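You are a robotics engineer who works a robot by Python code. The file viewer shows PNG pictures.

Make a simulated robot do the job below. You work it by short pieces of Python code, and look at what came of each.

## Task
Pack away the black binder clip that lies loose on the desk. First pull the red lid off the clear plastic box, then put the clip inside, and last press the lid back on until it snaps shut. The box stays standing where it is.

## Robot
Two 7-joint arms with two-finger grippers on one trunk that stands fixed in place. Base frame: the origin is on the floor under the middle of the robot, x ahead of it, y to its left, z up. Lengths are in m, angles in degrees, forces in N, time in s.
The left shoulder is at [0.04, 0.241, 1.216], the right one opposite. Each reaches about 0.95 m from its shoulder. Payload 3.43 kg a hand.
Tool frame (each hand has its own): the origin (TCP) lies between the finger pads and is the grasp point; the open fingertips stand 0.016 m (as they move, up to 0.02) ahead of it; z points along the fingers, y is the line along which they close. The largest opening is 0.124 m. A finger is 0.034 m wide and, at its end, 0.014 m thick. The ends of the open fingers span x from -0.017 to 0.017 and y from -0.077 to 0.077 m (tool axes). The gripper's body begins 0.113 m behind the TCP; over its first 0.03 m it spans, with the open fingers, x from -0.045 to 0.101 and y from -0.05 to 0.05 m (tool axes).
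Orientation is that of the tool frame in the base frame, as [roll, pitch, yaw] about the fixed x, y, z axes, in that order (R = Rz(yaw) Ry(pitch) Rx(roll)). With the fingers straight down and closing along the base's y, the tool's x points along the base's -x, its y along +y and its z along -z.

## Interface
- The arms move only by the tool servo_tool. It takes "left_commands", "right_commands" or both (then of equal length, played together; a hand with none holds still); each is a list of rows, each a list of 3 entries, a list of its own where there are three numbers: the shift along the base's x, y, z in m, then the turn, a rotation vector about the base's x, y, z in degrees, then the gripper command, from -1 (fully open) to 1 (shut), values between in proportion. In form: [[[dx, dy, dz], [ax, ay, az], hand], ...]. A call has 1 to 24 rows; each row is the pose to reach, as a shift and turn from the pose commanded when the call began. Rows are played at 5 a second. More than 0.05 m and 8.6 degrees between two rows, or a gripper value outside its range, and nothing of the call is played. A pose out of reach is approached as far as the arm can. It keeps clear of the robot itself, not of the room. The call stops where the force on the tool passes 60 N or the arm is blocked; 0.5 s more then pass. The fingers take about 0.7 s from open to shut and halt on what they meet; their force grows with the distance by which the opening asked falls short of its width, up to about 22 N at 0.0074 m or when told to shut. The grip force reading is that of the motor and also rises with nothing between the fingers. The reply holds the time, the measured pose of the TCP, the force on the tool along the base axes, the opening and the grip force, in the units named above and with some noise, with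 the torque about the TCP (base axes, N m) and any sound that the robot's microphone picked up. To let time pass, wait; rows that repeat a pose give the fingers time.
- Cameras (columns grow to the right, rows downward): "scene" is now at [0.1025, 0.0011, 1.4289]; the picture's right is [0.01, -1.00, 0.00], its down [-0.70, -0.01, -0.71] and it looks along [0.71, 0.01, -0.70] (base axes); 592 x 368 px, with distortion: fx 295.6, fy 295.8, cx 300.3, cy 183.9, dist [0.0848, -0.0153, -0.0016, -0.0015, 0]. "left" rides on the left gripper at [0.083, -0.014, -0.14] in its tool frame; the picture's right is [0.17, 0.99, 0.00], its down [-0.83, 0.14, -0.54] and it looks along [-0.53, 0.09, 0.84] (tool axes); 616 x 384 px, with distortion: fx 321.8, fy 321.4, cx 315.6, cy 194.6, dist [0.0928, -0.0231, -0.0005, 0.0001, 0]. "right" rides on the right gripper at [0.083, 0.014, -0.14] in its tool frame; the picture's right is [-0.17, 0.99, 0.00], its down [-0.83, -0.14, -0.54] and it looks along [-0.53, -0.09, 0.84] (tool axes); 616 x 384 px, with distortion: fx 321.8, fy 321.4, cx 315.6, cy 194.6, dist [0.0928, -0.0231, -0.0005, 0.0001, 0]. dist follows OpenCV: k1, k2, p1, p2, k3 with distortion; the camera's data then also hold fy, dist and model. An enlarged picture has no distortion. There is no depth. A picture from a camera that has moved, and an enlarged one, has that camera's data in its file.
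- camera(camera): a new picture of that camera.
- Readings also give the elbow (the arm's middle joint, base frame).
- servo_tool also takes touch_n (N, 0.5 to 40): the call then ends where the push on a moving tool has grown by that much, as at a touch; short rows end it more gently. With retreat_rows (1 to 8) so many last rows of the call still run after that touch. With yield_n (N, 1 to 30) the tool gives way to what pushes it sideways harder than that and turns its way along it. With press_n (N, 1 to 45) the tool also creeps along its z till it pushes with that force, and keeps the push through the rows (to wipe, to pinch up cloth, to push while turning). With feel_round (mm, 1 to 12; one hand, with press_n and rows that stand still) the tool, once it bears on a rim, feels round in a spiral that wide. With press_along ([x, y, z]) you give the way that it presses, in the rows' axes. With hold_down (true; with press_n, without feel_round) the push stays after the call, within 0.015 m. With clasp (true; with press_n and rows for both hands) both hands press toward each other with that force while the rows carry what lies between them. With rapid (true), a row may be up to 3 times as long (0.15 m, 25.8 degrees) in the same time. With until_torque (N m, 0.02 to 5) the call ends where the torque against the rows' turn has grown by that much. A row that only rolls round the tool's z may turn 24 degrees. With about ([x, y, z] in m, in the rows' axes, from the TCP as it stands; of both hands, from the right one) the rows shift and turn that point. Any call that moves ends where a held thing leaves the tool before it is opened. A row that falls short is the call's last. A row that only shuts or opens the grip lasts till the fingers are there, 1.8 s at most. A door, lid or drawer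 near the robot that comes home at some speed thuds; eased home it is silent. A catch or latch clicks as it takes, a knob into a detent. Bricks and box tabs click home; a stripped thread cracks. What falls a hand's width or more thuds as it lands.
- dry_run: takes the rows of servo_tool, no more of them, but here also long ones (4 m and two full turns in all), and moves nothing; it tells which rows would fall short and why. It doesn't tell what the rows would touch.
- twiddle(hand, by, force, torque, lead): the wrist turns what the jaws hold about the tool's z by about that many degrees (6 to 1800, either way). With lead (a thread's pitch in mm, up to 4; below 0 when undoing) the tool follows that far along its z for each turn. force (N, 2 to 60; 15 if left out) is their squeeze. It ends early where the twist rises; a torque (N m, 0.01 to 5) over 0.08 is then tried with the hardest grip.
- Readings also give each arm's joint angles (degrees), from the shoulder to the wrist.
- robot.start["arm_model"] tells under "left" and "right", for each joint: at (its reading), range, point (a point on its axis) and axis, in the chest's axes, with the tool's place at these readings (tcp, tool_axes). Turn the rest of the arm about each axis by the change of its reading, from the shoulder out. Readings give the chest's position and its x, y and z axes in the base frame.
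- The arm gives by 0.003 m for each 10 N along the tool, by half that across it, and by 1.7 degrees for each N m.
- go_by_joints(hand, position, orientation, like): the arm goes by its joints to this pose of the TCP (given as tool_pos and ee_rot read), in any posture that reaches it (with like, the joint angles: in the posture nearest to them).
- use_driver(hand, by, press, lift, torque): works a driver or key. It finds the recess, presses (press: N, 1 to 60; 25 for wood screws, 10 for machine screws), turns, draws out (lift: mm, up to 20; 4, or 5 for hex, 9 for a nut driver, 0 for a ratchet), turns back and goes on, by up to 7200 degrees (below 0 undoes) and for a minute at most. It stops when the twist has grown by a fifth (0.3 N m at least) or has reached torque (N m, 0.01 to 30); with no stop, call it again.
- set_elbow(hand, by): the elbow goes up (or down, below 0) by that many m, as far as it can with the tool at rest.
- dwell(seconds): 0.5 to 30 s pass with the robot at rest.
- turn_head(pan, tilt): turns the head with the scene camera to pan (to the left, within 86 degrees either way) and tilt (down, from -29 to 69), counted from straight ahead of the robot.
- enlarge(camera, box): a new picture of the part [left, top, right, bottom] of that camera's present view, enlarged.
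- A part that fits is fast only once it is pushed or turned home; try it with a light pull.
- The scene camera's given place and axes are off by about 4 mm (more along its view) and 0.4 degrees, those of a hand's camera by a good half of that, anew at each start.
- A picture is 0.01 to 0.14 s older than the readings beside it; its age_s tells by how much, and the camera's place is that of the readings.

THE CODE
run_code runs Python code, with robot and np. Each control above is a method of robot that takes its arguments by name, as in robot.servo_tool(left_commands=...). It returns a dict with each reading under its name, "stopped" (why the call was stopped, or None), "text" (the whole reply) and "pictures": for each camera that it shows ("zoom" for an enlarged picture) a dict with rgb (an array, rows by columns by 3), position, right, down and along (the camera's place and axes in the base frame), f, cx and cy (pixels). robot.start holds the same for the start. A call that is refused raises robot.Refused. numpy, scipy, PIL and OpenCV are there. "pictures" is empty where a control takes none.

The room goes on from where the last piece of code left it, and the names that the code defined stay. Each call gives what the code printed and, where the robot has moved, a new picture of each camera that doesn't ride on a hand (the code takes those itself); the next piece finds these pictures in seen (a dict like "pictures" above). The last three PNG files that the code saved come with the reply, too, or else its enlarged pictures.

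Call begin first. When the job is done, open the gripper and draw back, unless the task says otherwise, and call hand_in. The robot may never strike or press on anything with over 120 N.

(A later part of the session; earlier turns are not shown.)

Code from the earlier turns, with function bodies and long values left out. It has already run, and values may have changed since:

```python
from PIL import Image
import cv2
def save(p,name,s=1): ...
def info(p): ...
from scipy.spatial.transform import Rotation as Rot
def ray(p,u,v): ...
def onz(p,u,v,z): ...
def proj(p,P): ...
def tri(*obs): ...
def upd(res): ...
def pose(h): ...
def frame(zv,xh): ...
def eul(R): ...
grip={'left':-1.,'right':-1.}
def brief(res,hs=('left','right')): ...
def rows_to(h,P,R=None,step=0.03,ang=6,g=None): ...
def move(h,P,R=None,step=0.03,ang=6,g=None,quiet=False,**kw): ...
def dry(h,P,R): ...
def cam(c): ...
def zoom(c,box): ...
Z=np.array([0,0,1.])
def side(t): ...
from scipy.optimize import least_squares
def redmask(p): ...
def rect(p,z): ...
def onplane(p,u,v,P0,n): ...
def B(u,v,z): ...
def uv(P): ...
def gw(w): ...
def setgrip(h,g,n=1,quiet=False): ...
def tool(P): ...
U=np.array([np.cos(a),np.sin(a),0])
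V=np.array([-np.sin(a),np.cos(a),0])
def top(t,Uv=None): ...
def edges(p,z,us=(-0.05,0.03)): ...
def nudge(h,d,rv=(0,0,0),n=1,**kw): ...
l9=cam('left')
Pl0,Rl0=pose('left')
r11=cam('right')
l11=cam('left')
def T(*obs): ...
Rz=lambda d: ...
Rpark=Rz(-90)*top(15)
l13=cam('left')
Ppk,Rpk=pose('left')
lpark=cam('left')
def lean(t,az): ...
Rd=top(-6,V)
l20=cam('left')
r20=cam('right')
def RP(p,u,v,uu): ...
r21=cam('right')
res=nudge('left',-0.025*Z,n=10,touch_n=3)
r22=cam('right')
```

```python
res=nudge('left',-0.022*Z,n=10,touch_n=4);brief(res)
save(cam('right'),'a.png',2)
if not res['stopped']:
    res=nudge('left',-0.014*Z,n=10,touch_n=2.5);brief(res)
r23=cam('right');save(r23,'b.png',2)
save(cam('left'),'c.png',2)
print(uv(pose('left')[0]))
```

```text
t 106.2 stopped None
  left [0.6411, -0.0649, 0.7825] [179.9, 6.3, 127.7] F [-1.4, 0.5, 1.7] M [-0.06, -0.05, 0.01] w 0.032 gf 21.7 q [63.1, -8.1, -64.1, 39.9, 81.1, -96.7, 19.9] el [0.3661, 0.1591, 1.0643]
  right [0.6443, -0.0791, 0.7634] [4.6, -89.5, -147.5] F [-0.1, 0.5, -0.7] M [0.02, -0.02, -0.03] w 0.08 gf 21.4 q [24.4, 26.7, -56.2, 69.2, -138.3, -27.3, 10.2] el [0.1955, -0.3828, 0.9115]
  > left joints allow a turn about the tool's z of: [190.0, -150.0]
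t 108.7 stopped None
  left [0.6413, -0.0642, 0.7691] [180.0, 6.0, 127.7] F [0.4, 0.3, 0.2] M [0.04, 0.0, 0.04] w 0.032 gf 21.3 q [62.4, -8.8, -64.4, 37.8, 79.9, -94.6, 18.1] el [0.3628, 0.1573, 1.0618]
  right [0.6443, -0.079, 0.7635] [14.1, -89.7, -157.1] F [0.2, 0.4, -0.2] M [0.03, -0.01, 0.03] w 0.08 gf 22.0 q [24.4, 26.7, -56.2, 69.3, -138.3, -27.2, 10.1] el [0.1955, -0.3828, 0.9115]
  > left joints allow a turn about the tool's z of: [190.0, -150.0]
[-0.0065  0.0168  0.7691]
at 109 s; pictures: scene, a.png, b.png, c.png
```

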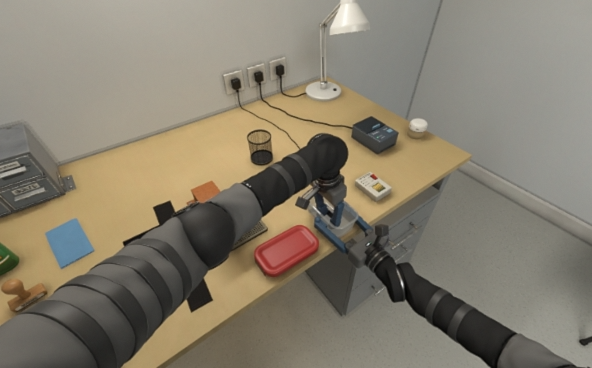

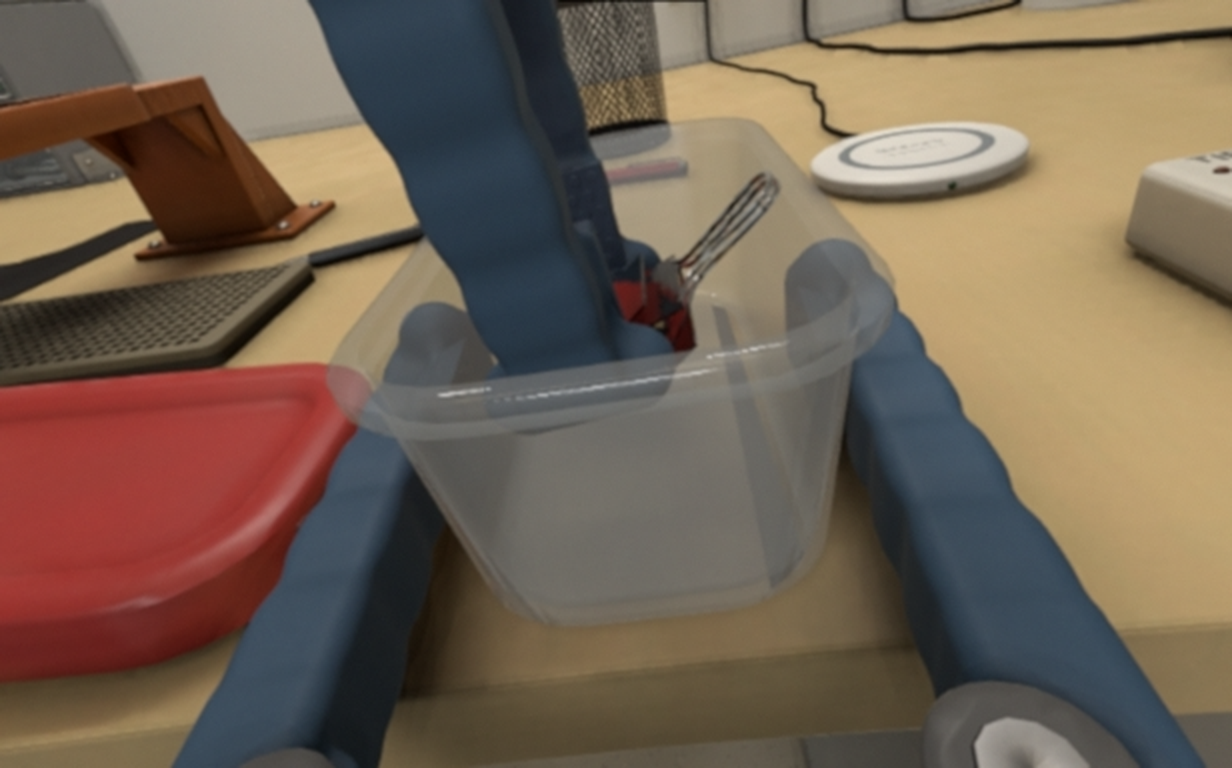

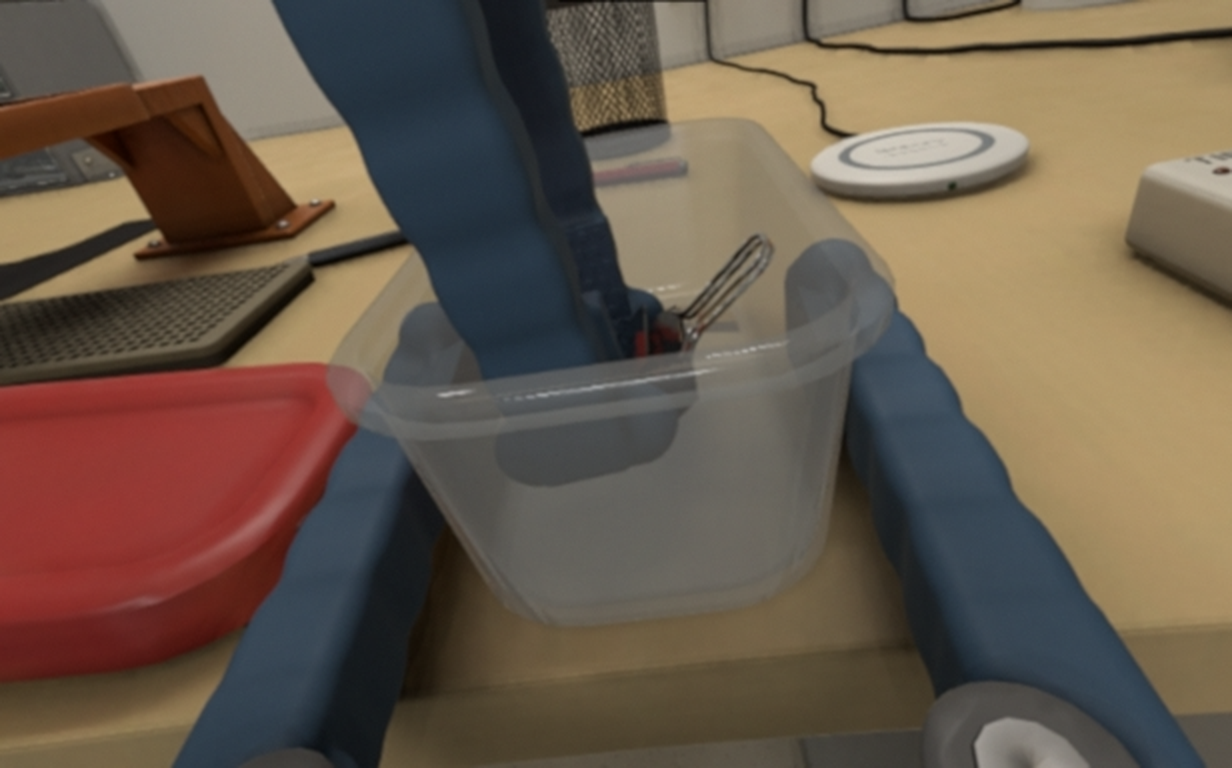

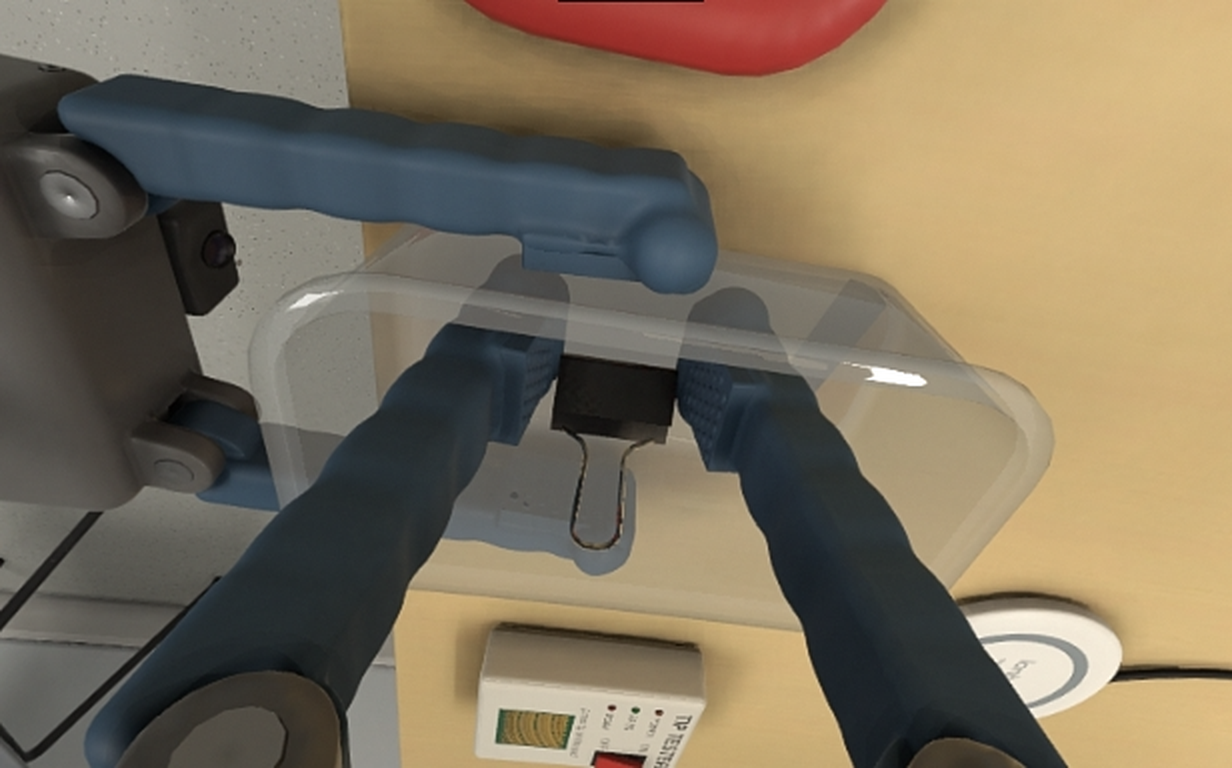

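```python
res=nudge('left',-0.004*Z-0.0005*V,n=4,touch_n=2);brief(res,('left',))
rows=[[[0,0,0],[0,0,0],gw(w)] for w in (0.026,0.031,0.036,0.041,0.045,0.045,0.045)]
grip['left']=gw(0.045)
res=upd(robot.servo_tool(left_commands=rows));brief(res,('left',))
save(cam('left'),'a.png',2)
res=nudge('left',0.03*Z,n=6,touch_n=4);brief(res,('left',))
res=nudge('left',0.08*Z,n=5);brief(res)
save(cam('right'),'b.png',2)
l24=cam('left');save(l24,'c.png',2)
```

```text
t 110.2 stopped stopped in row 4 (left hand): the force on the tool changed by as much as was asked; the commanded pose now lies on the row's line, as far along as the tool got
  left [0.6418, -0.0657, 0.7662] [180.0, 6.0, 127.7] F [-0.1, 0.5, -0.6] M [0.02, 0.02, -0.01] w 0.032 gf 21.1 q [62.4, -9.2, -64.3, 36.7, 79.6, -93.9, 17.3] el [0.3627, 0.1558, 1.0622]
  > left joints allow a turn about the tool's z of: [190.0, -160.0]
  > stopped in row 4 (left hand): the force on the tool changed by as much as was asked; the commanded pose now lies on the row's line, as far along as the tool got
t 112.3 stopped None
  left [0.6419, -0.0654, 0.7667] [180.0, 5.9, 127.7] F [0.5, -0.8, -0.1] M [0.02, -0.03, 0.02] w 0.0446 gf 0.1 q [62.5, -9.3, -64.2, 36.5, 79.7, -94.1, 17.3] el [0.3645, 0.1532, 1.0619]
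  > left joints allow a turn about the tool's z of: [190.0, -160.0]
t 114.0 stopped None
  left [0.641, -0.0663, 0.7973] [-179.9, 5.9, 127.7] F [-0.4, -0.8, 0.1] M [0.0, 0.0, 0.04] w 0.0446 gf 0.1 q [63.6, -7.7, -63.0, 41.6, 81.9, -99.5, 21.8] el [0.3667, 0.1645, 1.0695]
  > left joints allow a turn about the tool's z of: [190.0, -150.0]
t 115.5 stopped None
  left [0.6397, -0.0656, 0.8772] [180.0, 6.0, 127.7] F [0.1, -0.5, 0.1] M [0.01, -0.01, 0.02] w 0.0446 gf 0.0 q [67.5, -5.1, -60.1, 51.2, 89.8, -112.8, 32.3] el [0.3813, 0.1824, 1.0915]
  right [0.6441, -0.0792, 0.764] [14.1, -89.5, -157.0] F [1.1, 0.8, -0.1] M [-0.01, -0.02, -0.01] w 0.08 gf 21.4 q [24.5, 26.8, -56.3, 69.2, -138.3, -27.3, 10.2] el [0.1955, -0.3828, 0.9115]
  > left joints allow a turn about the tool's z of: [200.0, -140.0]
at 115 s; pictures: scene, a.png, b.png, c.png
```

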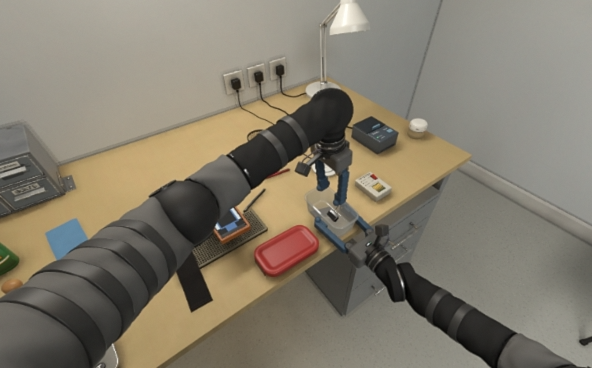

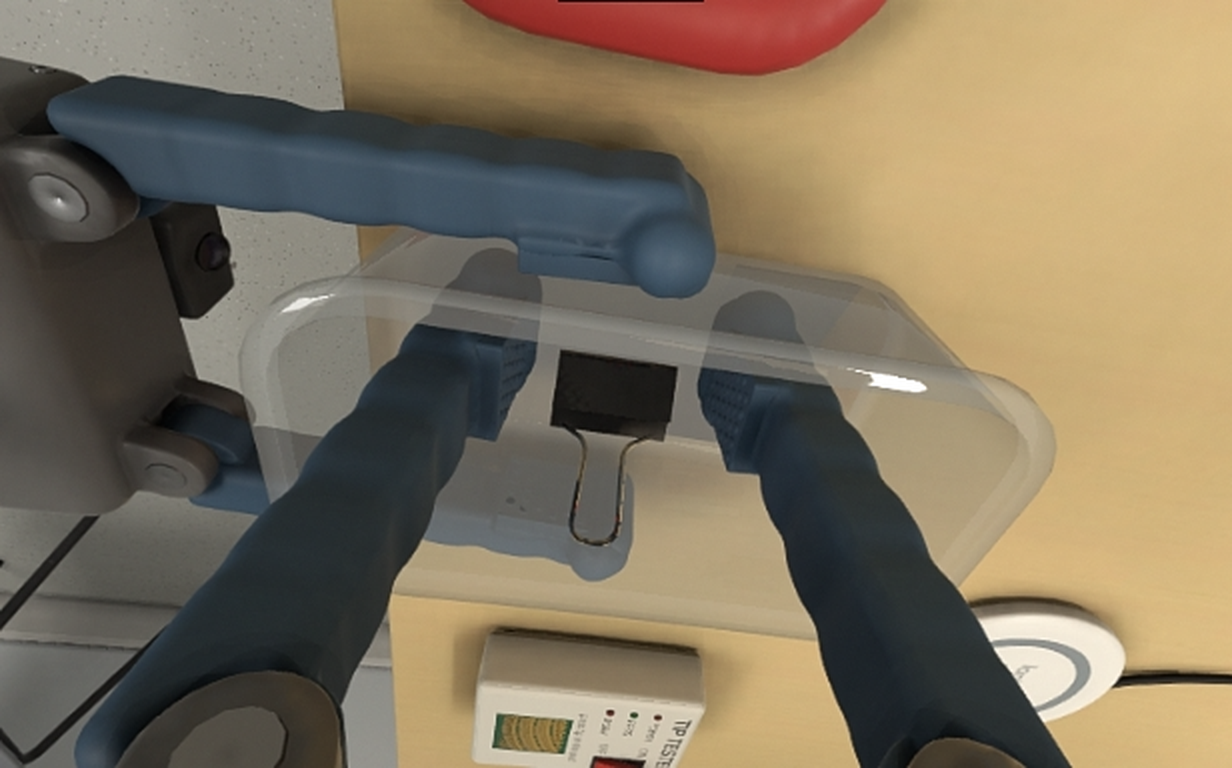

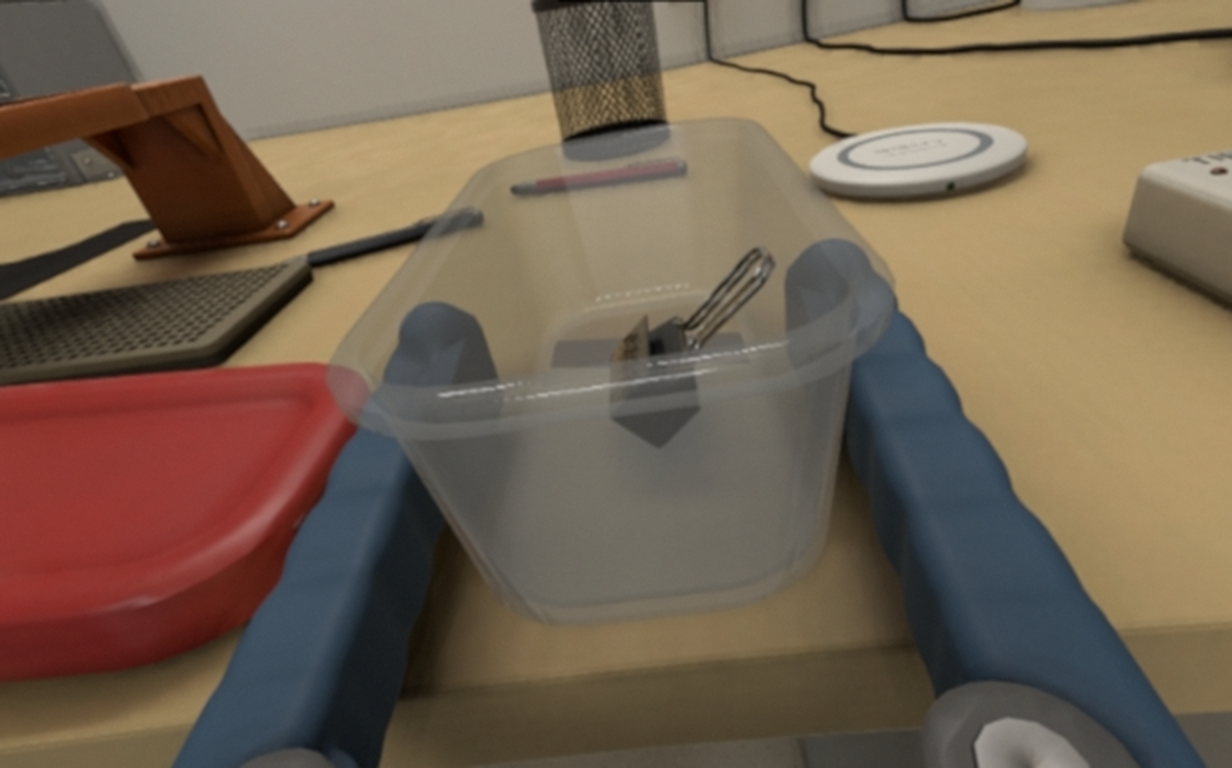

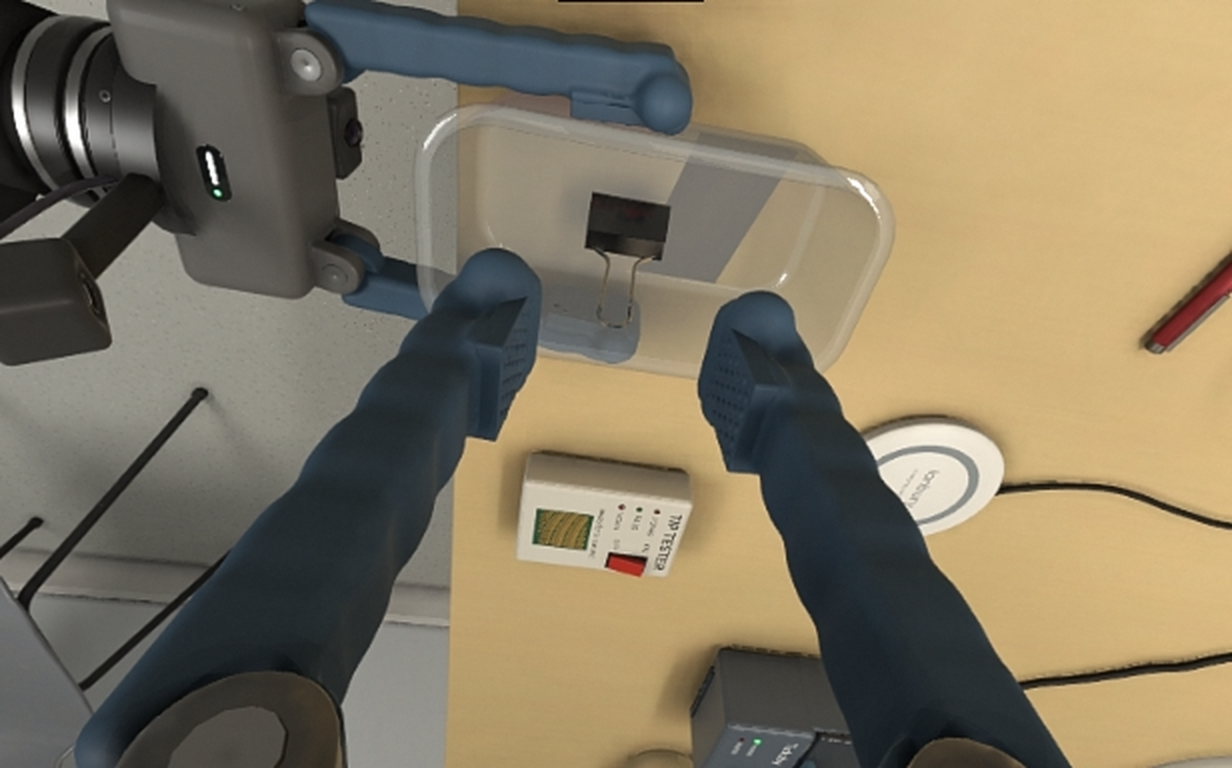

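```python
r24=cam('right')
print('handle tip',T((r24,765,250),(l24,615,326)))
move('left',B(-0.01,0.06,0.94),top(5,V),quiet=True)
move('left',B(-0.02,0.13,0.94),top(10),ang=7,g=gw(0.118),quiet=True)
move('left',np.r_[Ppk[:2],0.92],Rpark,ang=7,quiet=True)
move('left',np.r_[Ppk[:2],0.83],Rpark,step=0.02)
upd(robot.dwell(seconds=0.5))
l25=cam('left');save(l25,'a.png',2)
def lidpose(p,z):
    c=redmask(p);h,w=p['rgb'].shape[:2]
    P=np.array([onz(p,u,v,z) for u,v in c]);ok=(c[:,1]>2)&(c[:,1]<h-3)&(c[:,0]>2)&(c[:,0]<w-3)
    return P[ok]
P=lidpose(l25,0.760);Q=np.array([uv(x) for x in P]);print(Q.min(0),Q.max(0),rect(l25,0.760),rect(lpark,0.760),uv(pose('left')[0]),uv(Ppk))
```

```text
handle tip (array([-0.0087, -0.032 ,  0.7862]), array([ 0.6693, -0.1043,  0.7862]), [0.0019, 0.0019])
t 124.5 stopped None
  left [0.5358, 0.0604, 0.8313] [179.9, -15.0, -52.3] F [0.1, -0.3, -0.1] M [0.0, 0.02, 0.0] w 0.1175 gf 0.1 q [35.5, 15.0, -38.3, 100.1, 84.0, -128.4, -140.2] el [0.2712, 0.3163, 0.9375]
  > left joints allow a turn about the tool's z of: [30.0, -260.0]
[-0.0618  0.0822  0.76  ] [0.0362 0.251  0.76  ] [545.5  50.2  98.  170.1  37.4] [544.9  49.8  97.7 168.4  37.4] [-0.0143  0.1799  0.8315] [-0.0175  0.1797  0.7598]
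at 125 s; pictures: scene, a.png
```

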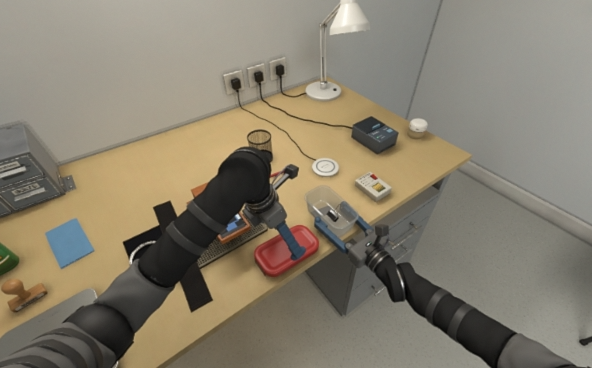

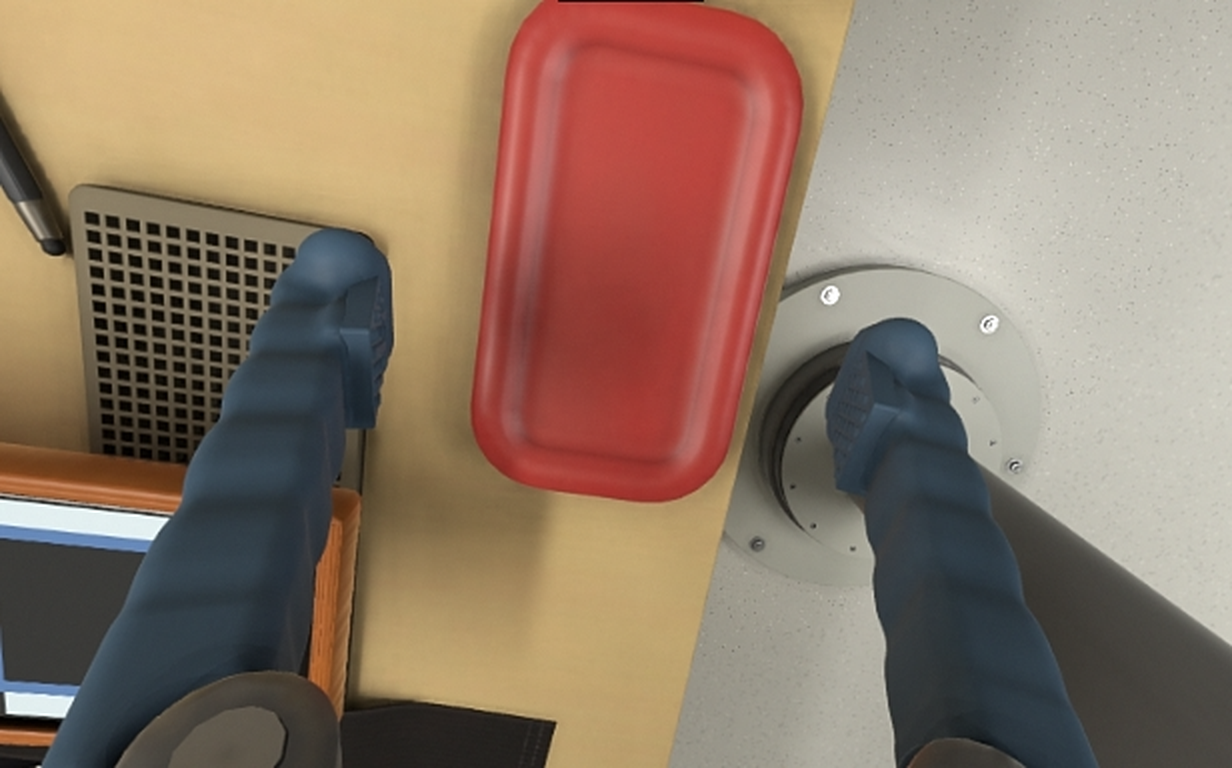

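```python
res=upd(robot.set_elbow(hand='left',by=0.1));brief(res,('left',))
move('left',B(-0.0165,0.179,0.775),Rpark,step=0.01,touch_n=3)
res=nudge('left',-0.018*Z,n=14,touch_n=2.0);brief(res,('left',))
upd(robot.dwell(seconds=0.5))
l26=cam('left');save(l26,'a.png',2)
save(zoom('scene',[240,200,340,290]),'b.png',2)
def lid_in_tool(p,h='left',drop=0.0):
    # lid outline in a level frame tied to the hand
    p0,R0=pose(h);M=R0.as_matrix();f=M[:,0].copy();f[2]=0;f/=np.linalg.norm(f);s=np.cross(Z,f)
    P=lidpose(p,p0[2]+drop)-p0;Q=np.c_[P@f,P@s];out=[]
    for sg in (1,-1):
        m=(sg*Q[:,1]>0.04)&(((Q[:,0]>-0.045)&(Q[:,0]<-0.025))|((Q[:,0]>0.025)&(Q[:,0]<0.06)))
        k=np.polyfit(Q[m,0],Q[m,1],1);out.append((round(float(np.degrees(k[0])),2),round(float(k[1]),4)))
    return out,round((out[0][1]+out[1][1])/2,4),round(float(Q[:,0].min()),4)
print(lid_in_tool(l26,drop=0.001),uv(pose('left')[0]))
```

```text
t 126.3 stopped None
  left [0.5359, 0.0603, 0.8317] [-179.8, -14.9, -52.3] F [-0.5, 1.1, 0.1] M [-0.03, 0.0, 0.02] w 0.1175 gf 0.1 q [54.3, 28.5, -66.3, 100.2, 89.0, -102.0, -138.1] el [0.3194, 0.3939, 1.0273]
t 129.0 stopped None
  left [0.5311, 0.0543, 0.7739] [-179.9, -14.9, -52.3] F [-0.2, -0.5, 0.6] M [-0.01, 0.03, 0.01] w 0.1175 gf 0.0 q [49.2, 27.0, -67.3, 95.8, 81.4, -95.5, -143.4] el [0.3033, 0.3812, 1.0039]
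  > left joints allow a turn about the tool's z of: [30.0, -320.0]
t 132.3 stopped stopped in row 14 (left hand): the force on the tool changed by as much as was asked; the commanded pose now lies on the row's line, as far along as the tool got
  left [0.5324, 0.0572, 0.7583] [-179.9, -15.0, -52.3] F [0.8, 0.3, -0.7] M [0.06, 0.0, -0.02] w 0.1175 gf 0.0 q [48.0, 26.7, -67.5, 94.3, 79.5, -93.4, -145.2] el [0.2989, 0.3806, 0.9932]
  > left joints allow a turn about the tool's z of: [20.0, -340.0]
  > stopped in row 14 (left hand): the force on the tool changed by as much as was asked; the commanded pose now lies on the row's line, as far along as the tool got
([(-1.15, 0.0537), (0.59, -0.0438)], 0.0049, -0.0741) [-0.0188  0.1795  0.7584]
at 133 s; pictures: scene, a.png, b.png
```

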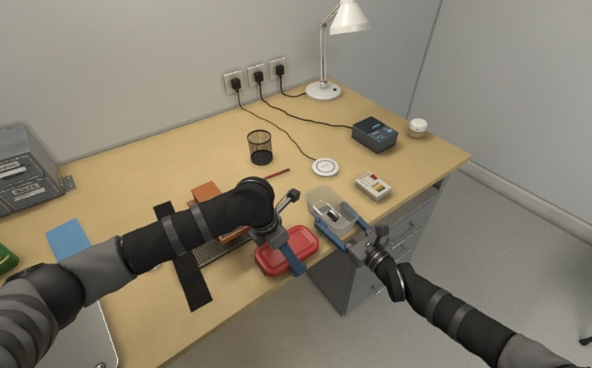

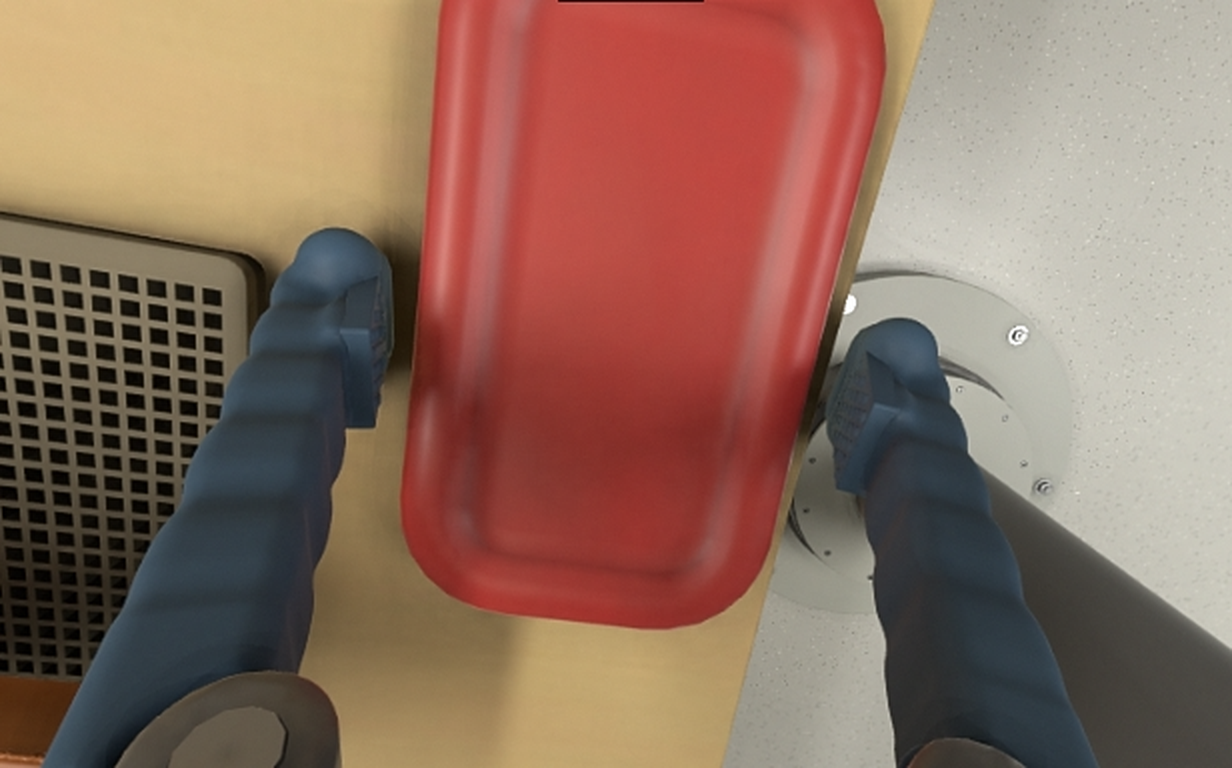

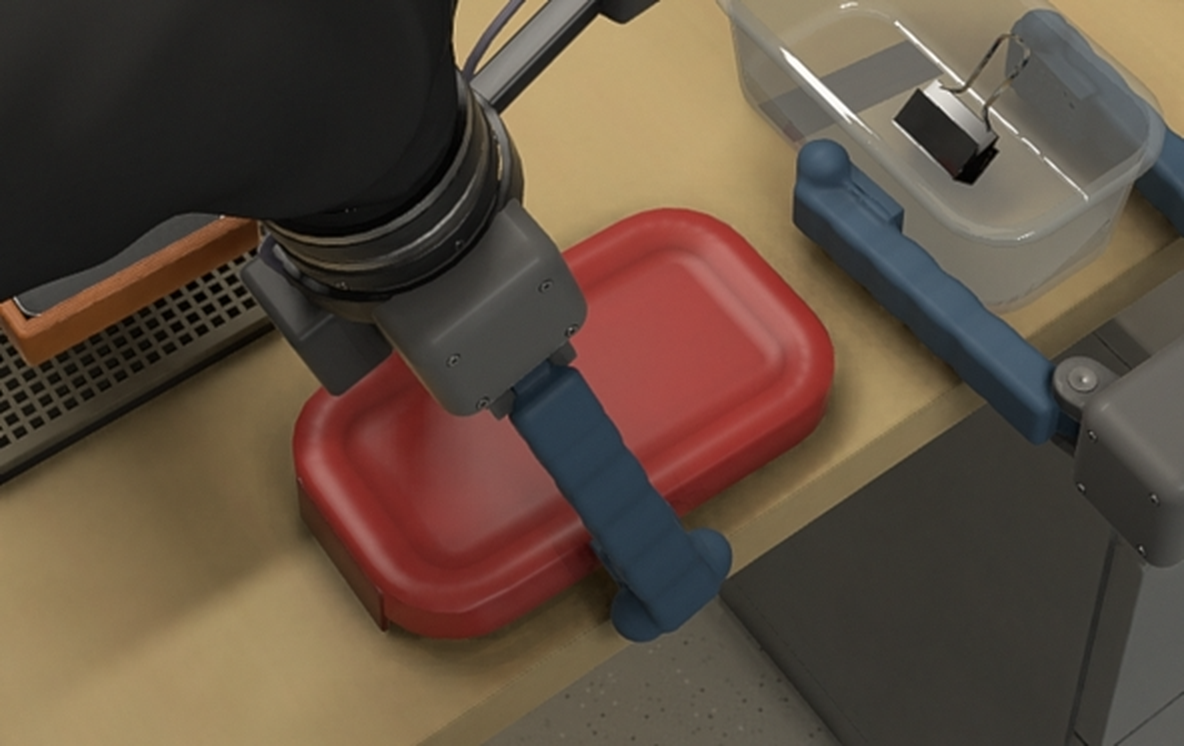

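```python
res=nudge('left',0.0012*Z+0.0015*U,n=1)
rows=[[[0,0,0],[0,0,0],gw(w)] for w in (0.112,0.107,0.103,0.099,0.095,0.09)]+[[[0,0,0],[0,0,0],1.0]]*2
grip['left']=1.0
res=upd(robot.servo_tool(left_commands=rows));brief(res,('left',))
l27=cam('left');save(l27,'a.png',2)
res=nudge('left',0.025*Z-0.001*U,n=6);brief(res,('left',))
l28=cam('left');save(l28,'b.png',2)
print(lid_in_tool(l28,drop=0.001))
save(cam('right'),'c.png',2)
```

```text
t 135.7 stopped None
  left [0.534, 0.059, 0.7604] [-179.9, -14.9, -52.9] F [-0.3, 0.0, 0.3] M [-0.01, 0.05, 0.0] w 0.1003 gf 21.9 q [48.4, 26.7, -67.4, 94.0, 80.1, -93.5, -146.0] el [0.3012, 0.3787, 0.9976]
  > left joints allow a turn about the tool's z of: [20.0, -340.0]
t 137.3 stopped None
  left [0.5329, 0.0566, 0.7851] [-179.9, -14.9, -52.9] F [0.2, -0.4, -0.5] M [0.01, -0.01, -0.03] w 0.1003 gf 21.2 q [50.5, 27.3, -67.4, 96.5, 83.1, -96.4, -143.0] el [0.3109, 0.3837, 1.0104]
  > left joints allow a turn about the tool's z of: [30.0, -320.0]
([(-0.95, 0.0529), (1.27, -0.0435)], 0.0047, -0.0733)
at 137 s; pictures: scene, a.png, b.png, c.png
```

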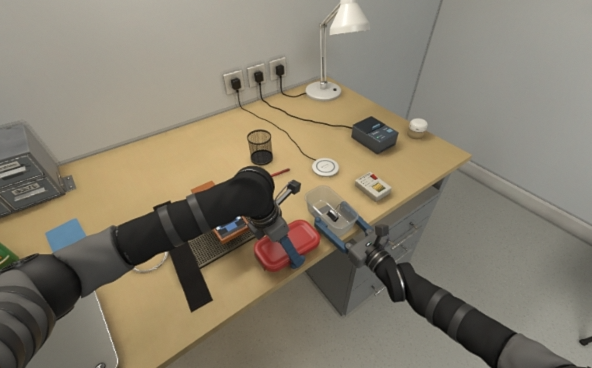

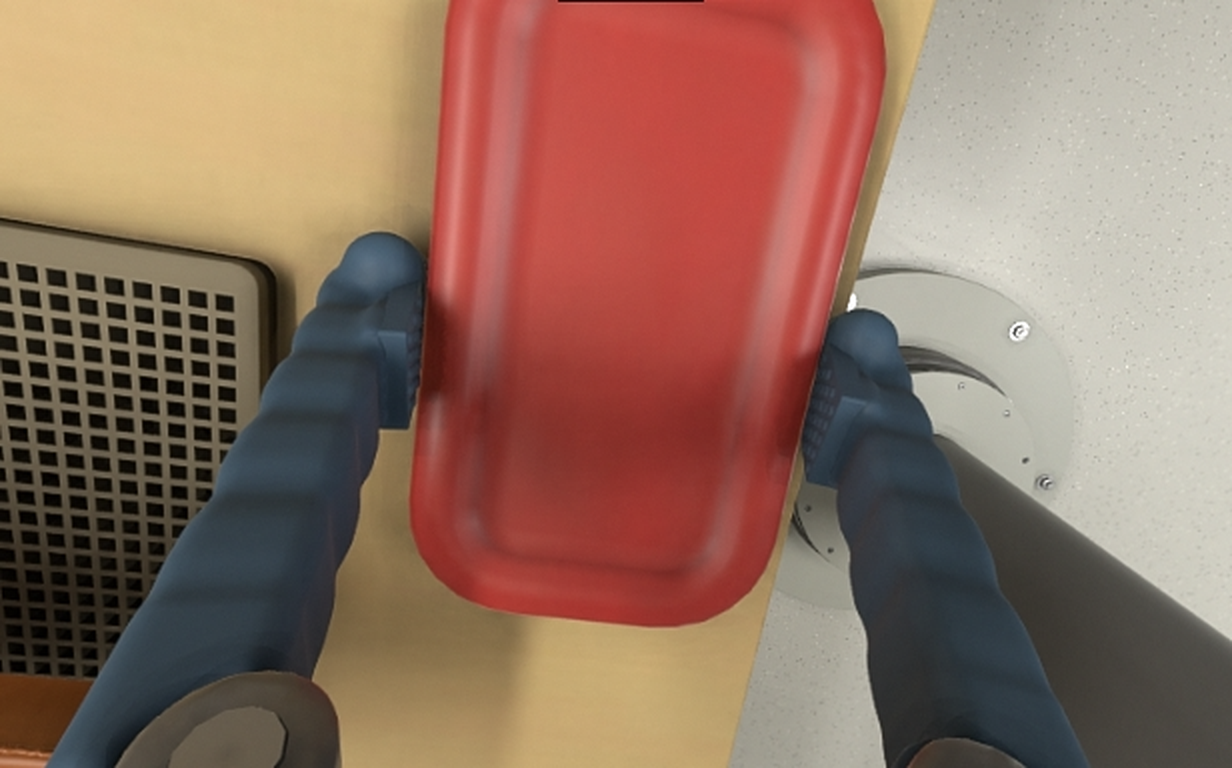

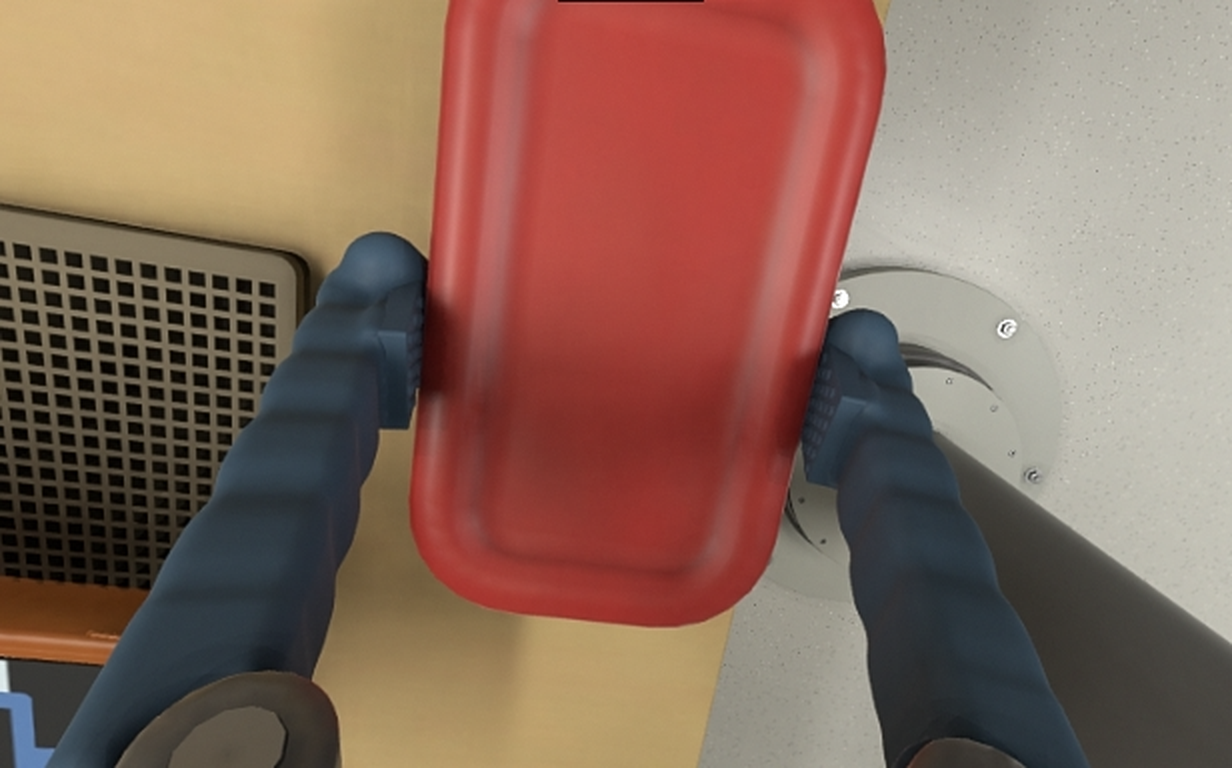

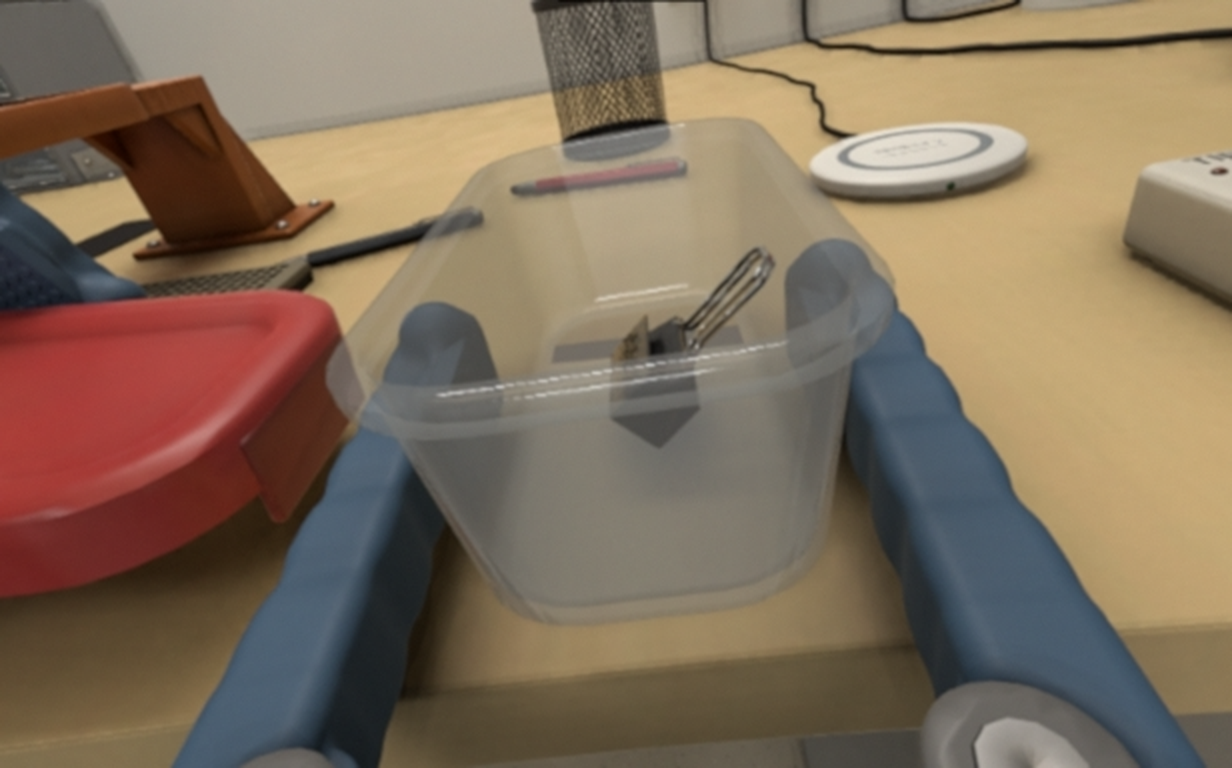

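```python
from scipy.spatial import cKDTree
from scipy import ndimage as ndi
def camtool(p):  # camera expressed in its own tool frame
    q=dict(p);Rm=np.stack([p['right'],p['down'],p['along']],1)
    return Rm,np.array(p['position'])
def outline(p):
    im=np.asarray(p['rgb']).astype(float);im=cv2.resize(im,None,fx=3,fy=3,interpolation=cv2.INTER_CUBIC);im=cv2.GaussianBlur(im,(0,0),1.5)
    m=((im[...,0]-2*im[...,1]+im[...,2])/(im.sum(2)+20)>0.11)&(im[...,0]>1.3*im[...,2])
    cs,_=cv2.findContours(m.astype(np.uint8),cv2.RETR_EXTERNAL,cv2.CHAIN_APPROX_NONE)
    c=(max(cs,key=cv2.contourArea)[:,0]+0.5)/3-0.5
    h,w=p['rgb'].shape[:2]
    return c[(c[:,1]>3)&(c[:,1]<h-3)&(c[:,0]>3)&(c[:,0]<w-3)]
c9=outline(l9);c9=c9[~((c9[:,1]>120)&(c9[:,1]<245))][::6]
P9=np.array([onz(l9,u,v,0.8035) for u,v in c9])
Cl=B(0,0.004,0.8035)
def fit(p):
    c=outline(p);tree=cKDTree(c)
    def f(x):
        Q=Rot.from_rotvec(x[3]*U+x[4]*V+x[5]*Z).apply(P9-Cl)+Cl+x[0]*U+x[1]*V+x[2]*Z
        q=proj(l9,Q);d,i=tree.query(q)
        t=c[np.clip(i+6,0,len(c)-1)]-c[np.clip(i-6,0,len(c)-1)];t/=np.linalg.norm(t,axis=1)[:,None]+1e-9
        e=q-c[i];return e[:,0]*t[:,1]-e[:,1]*t[:,0]
    r=least_squares(f,np.zeros(6),x_scale=[1e-3]*3+[1e-2]*3,loss='soft_l1',f_scale=0.5,diff_step=None)
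    return r.x[:3]*1000,np.degrees(r.x[3:]),np.sqrt(np.mean(r.fun**2))
for nm,p in [('l11',l11),('l13',l13),('l27',l27),('l28',l28)]: print(nm,fit(p))
im=np.asarray(l28['rgb']).astype(np.uint8).copy();im=cv2.resize(im,None,fx=2,fy=2)
for u,v in c9: cv2.circle(im,(int(2*u+1),int(2*v+1)),1,(0,255,0),-1)
Image.fromarray(im).save('a.png')
save(zoom('scene',[240,200,340,290]),'b.png',2)
```

```text
l11 (array([ 0.354 ,  0.0129, -0.2134]), array([-0.0563, -0.0761,  0.0554]), np.float64(0.24297090716745123))
l13 (array([ 0.8976, -0.1637,  0.0233]), array([0.7168, 0.1304, 0.0534]), np.float64(0.3445296437213814))
l27 (array([ 0.538 , -0.0788, -4.202 ]), array([0.6441, 3.3994, 0.2221]), np.float64(0.3483052072216761))
l28 (array([ 1.0789, -0.1519, -4.1035]), array([0.948 , 3.8234, 0.1856]), np.float64(0.38071845600400894))
at 137 s; pictures: a.png, b.png
```

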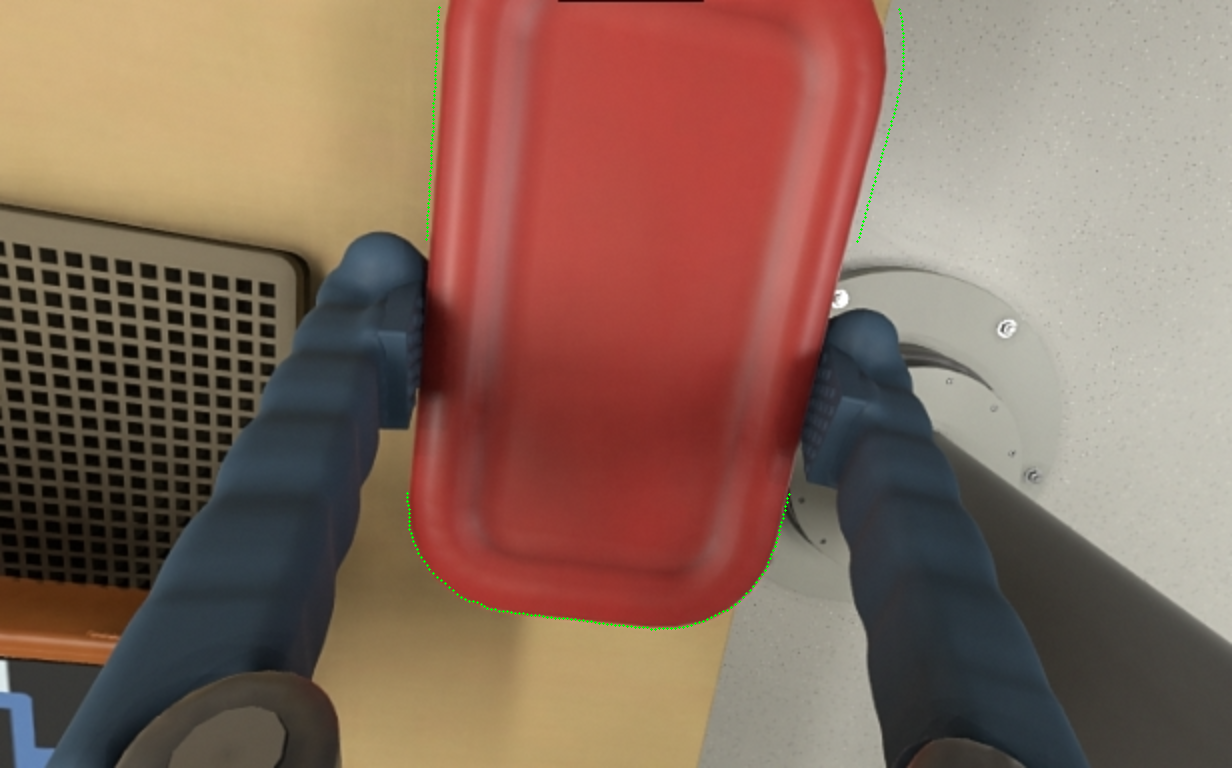

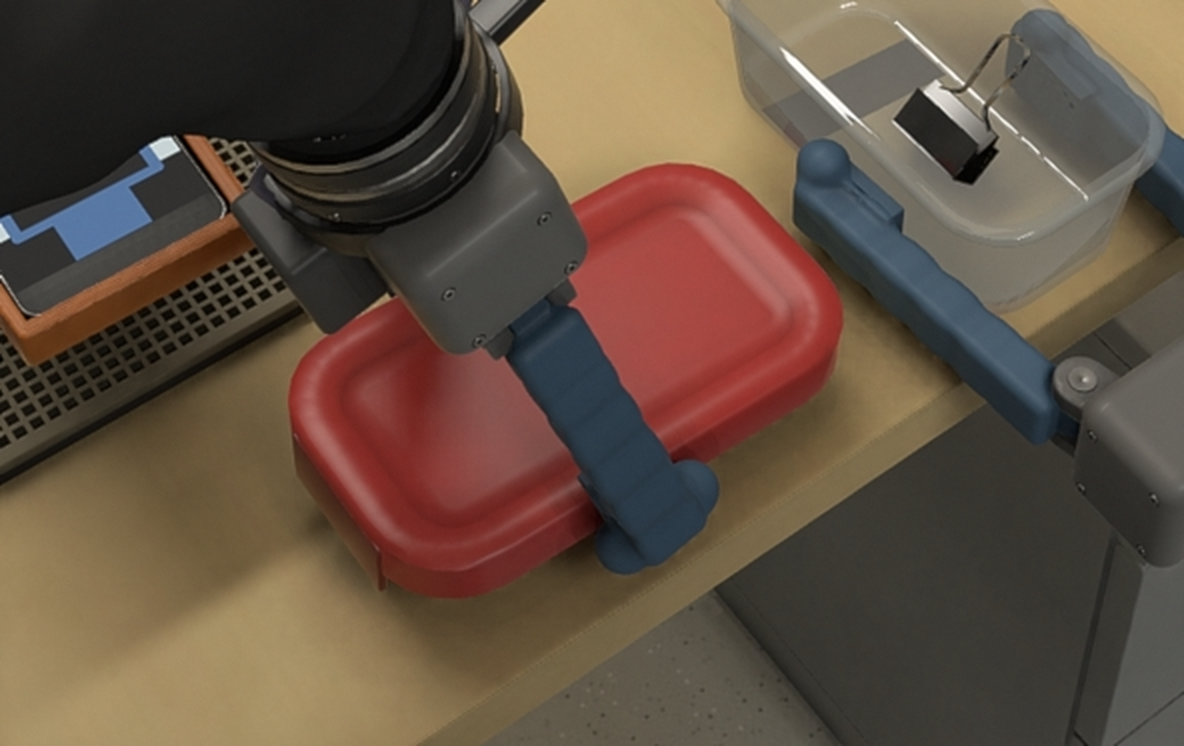

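```python
dt=np.array([0.7,-0.1,-4.15])/1000;dr=np.array([0.2,3.5,0.15])
Dr=Rot.from_rotvec(np.radians(dr[0]*U+dr[1]*V+dr[2]*Z));Dt=dt[0]*U+dt[1]*V+dt[2]*Z
Pseat=Dr.inv().apply(Pl0-Cl-Dt)+Cl-0.0008*V;Rseat=Dr.inv()*Rl0
print(uv(Pseat),eul(Rseat))
res=nudge('left',0.11*Z-0.002*U,n=7)
move('left',B(-0.016,0.16,0.90),Rseat,ang=5,quiet=True)
move('left',np.r_[Pseat[:2],0.90],Rseat,step=0.02,quiet=True)
move('left',Pseat+0.043*Z,Rseat,step=0.012)
upd(robot.dwell(seconds=0.5))
l29=cam('left');print(fit(l29),uv(pose('left')[0]))
r29=cam('right');save(r29,'a.png',2);save(r11,'b.png',2)
save(zoom('scene',[290,165,380,250]),'c.png',2)
```

```text
[-0.0111  0.0036  0.8047] [179.38131584496298, -18.399444738407844, 37.61263984829952]
t 147.3 stopped None
  left [0.6455, -0.0763, 0.8483] [179.3, -18.4, 37.9] F [-0.7, -0.5, 0.0] M [0.04, -0.01, 0.03] w 0.1003 gf 21.4 q [72.2, -10.8, -81.7, 47.0, 84.5, -106.0, -50.6] el [0.3769, 0.1414, 1.1157]
  > left joints allow a turn about the tool's z of: [120.0, -220.0]
(array([-0.047 , -0.0141, -4.5141]), array([0.2736, 3.4647, 0.2395]), np.float64(0.24406006386341755)) [-0.0107  0.0047  0.8483]
at 148 s; pictures: scene, a.png, b.png, c.png
```

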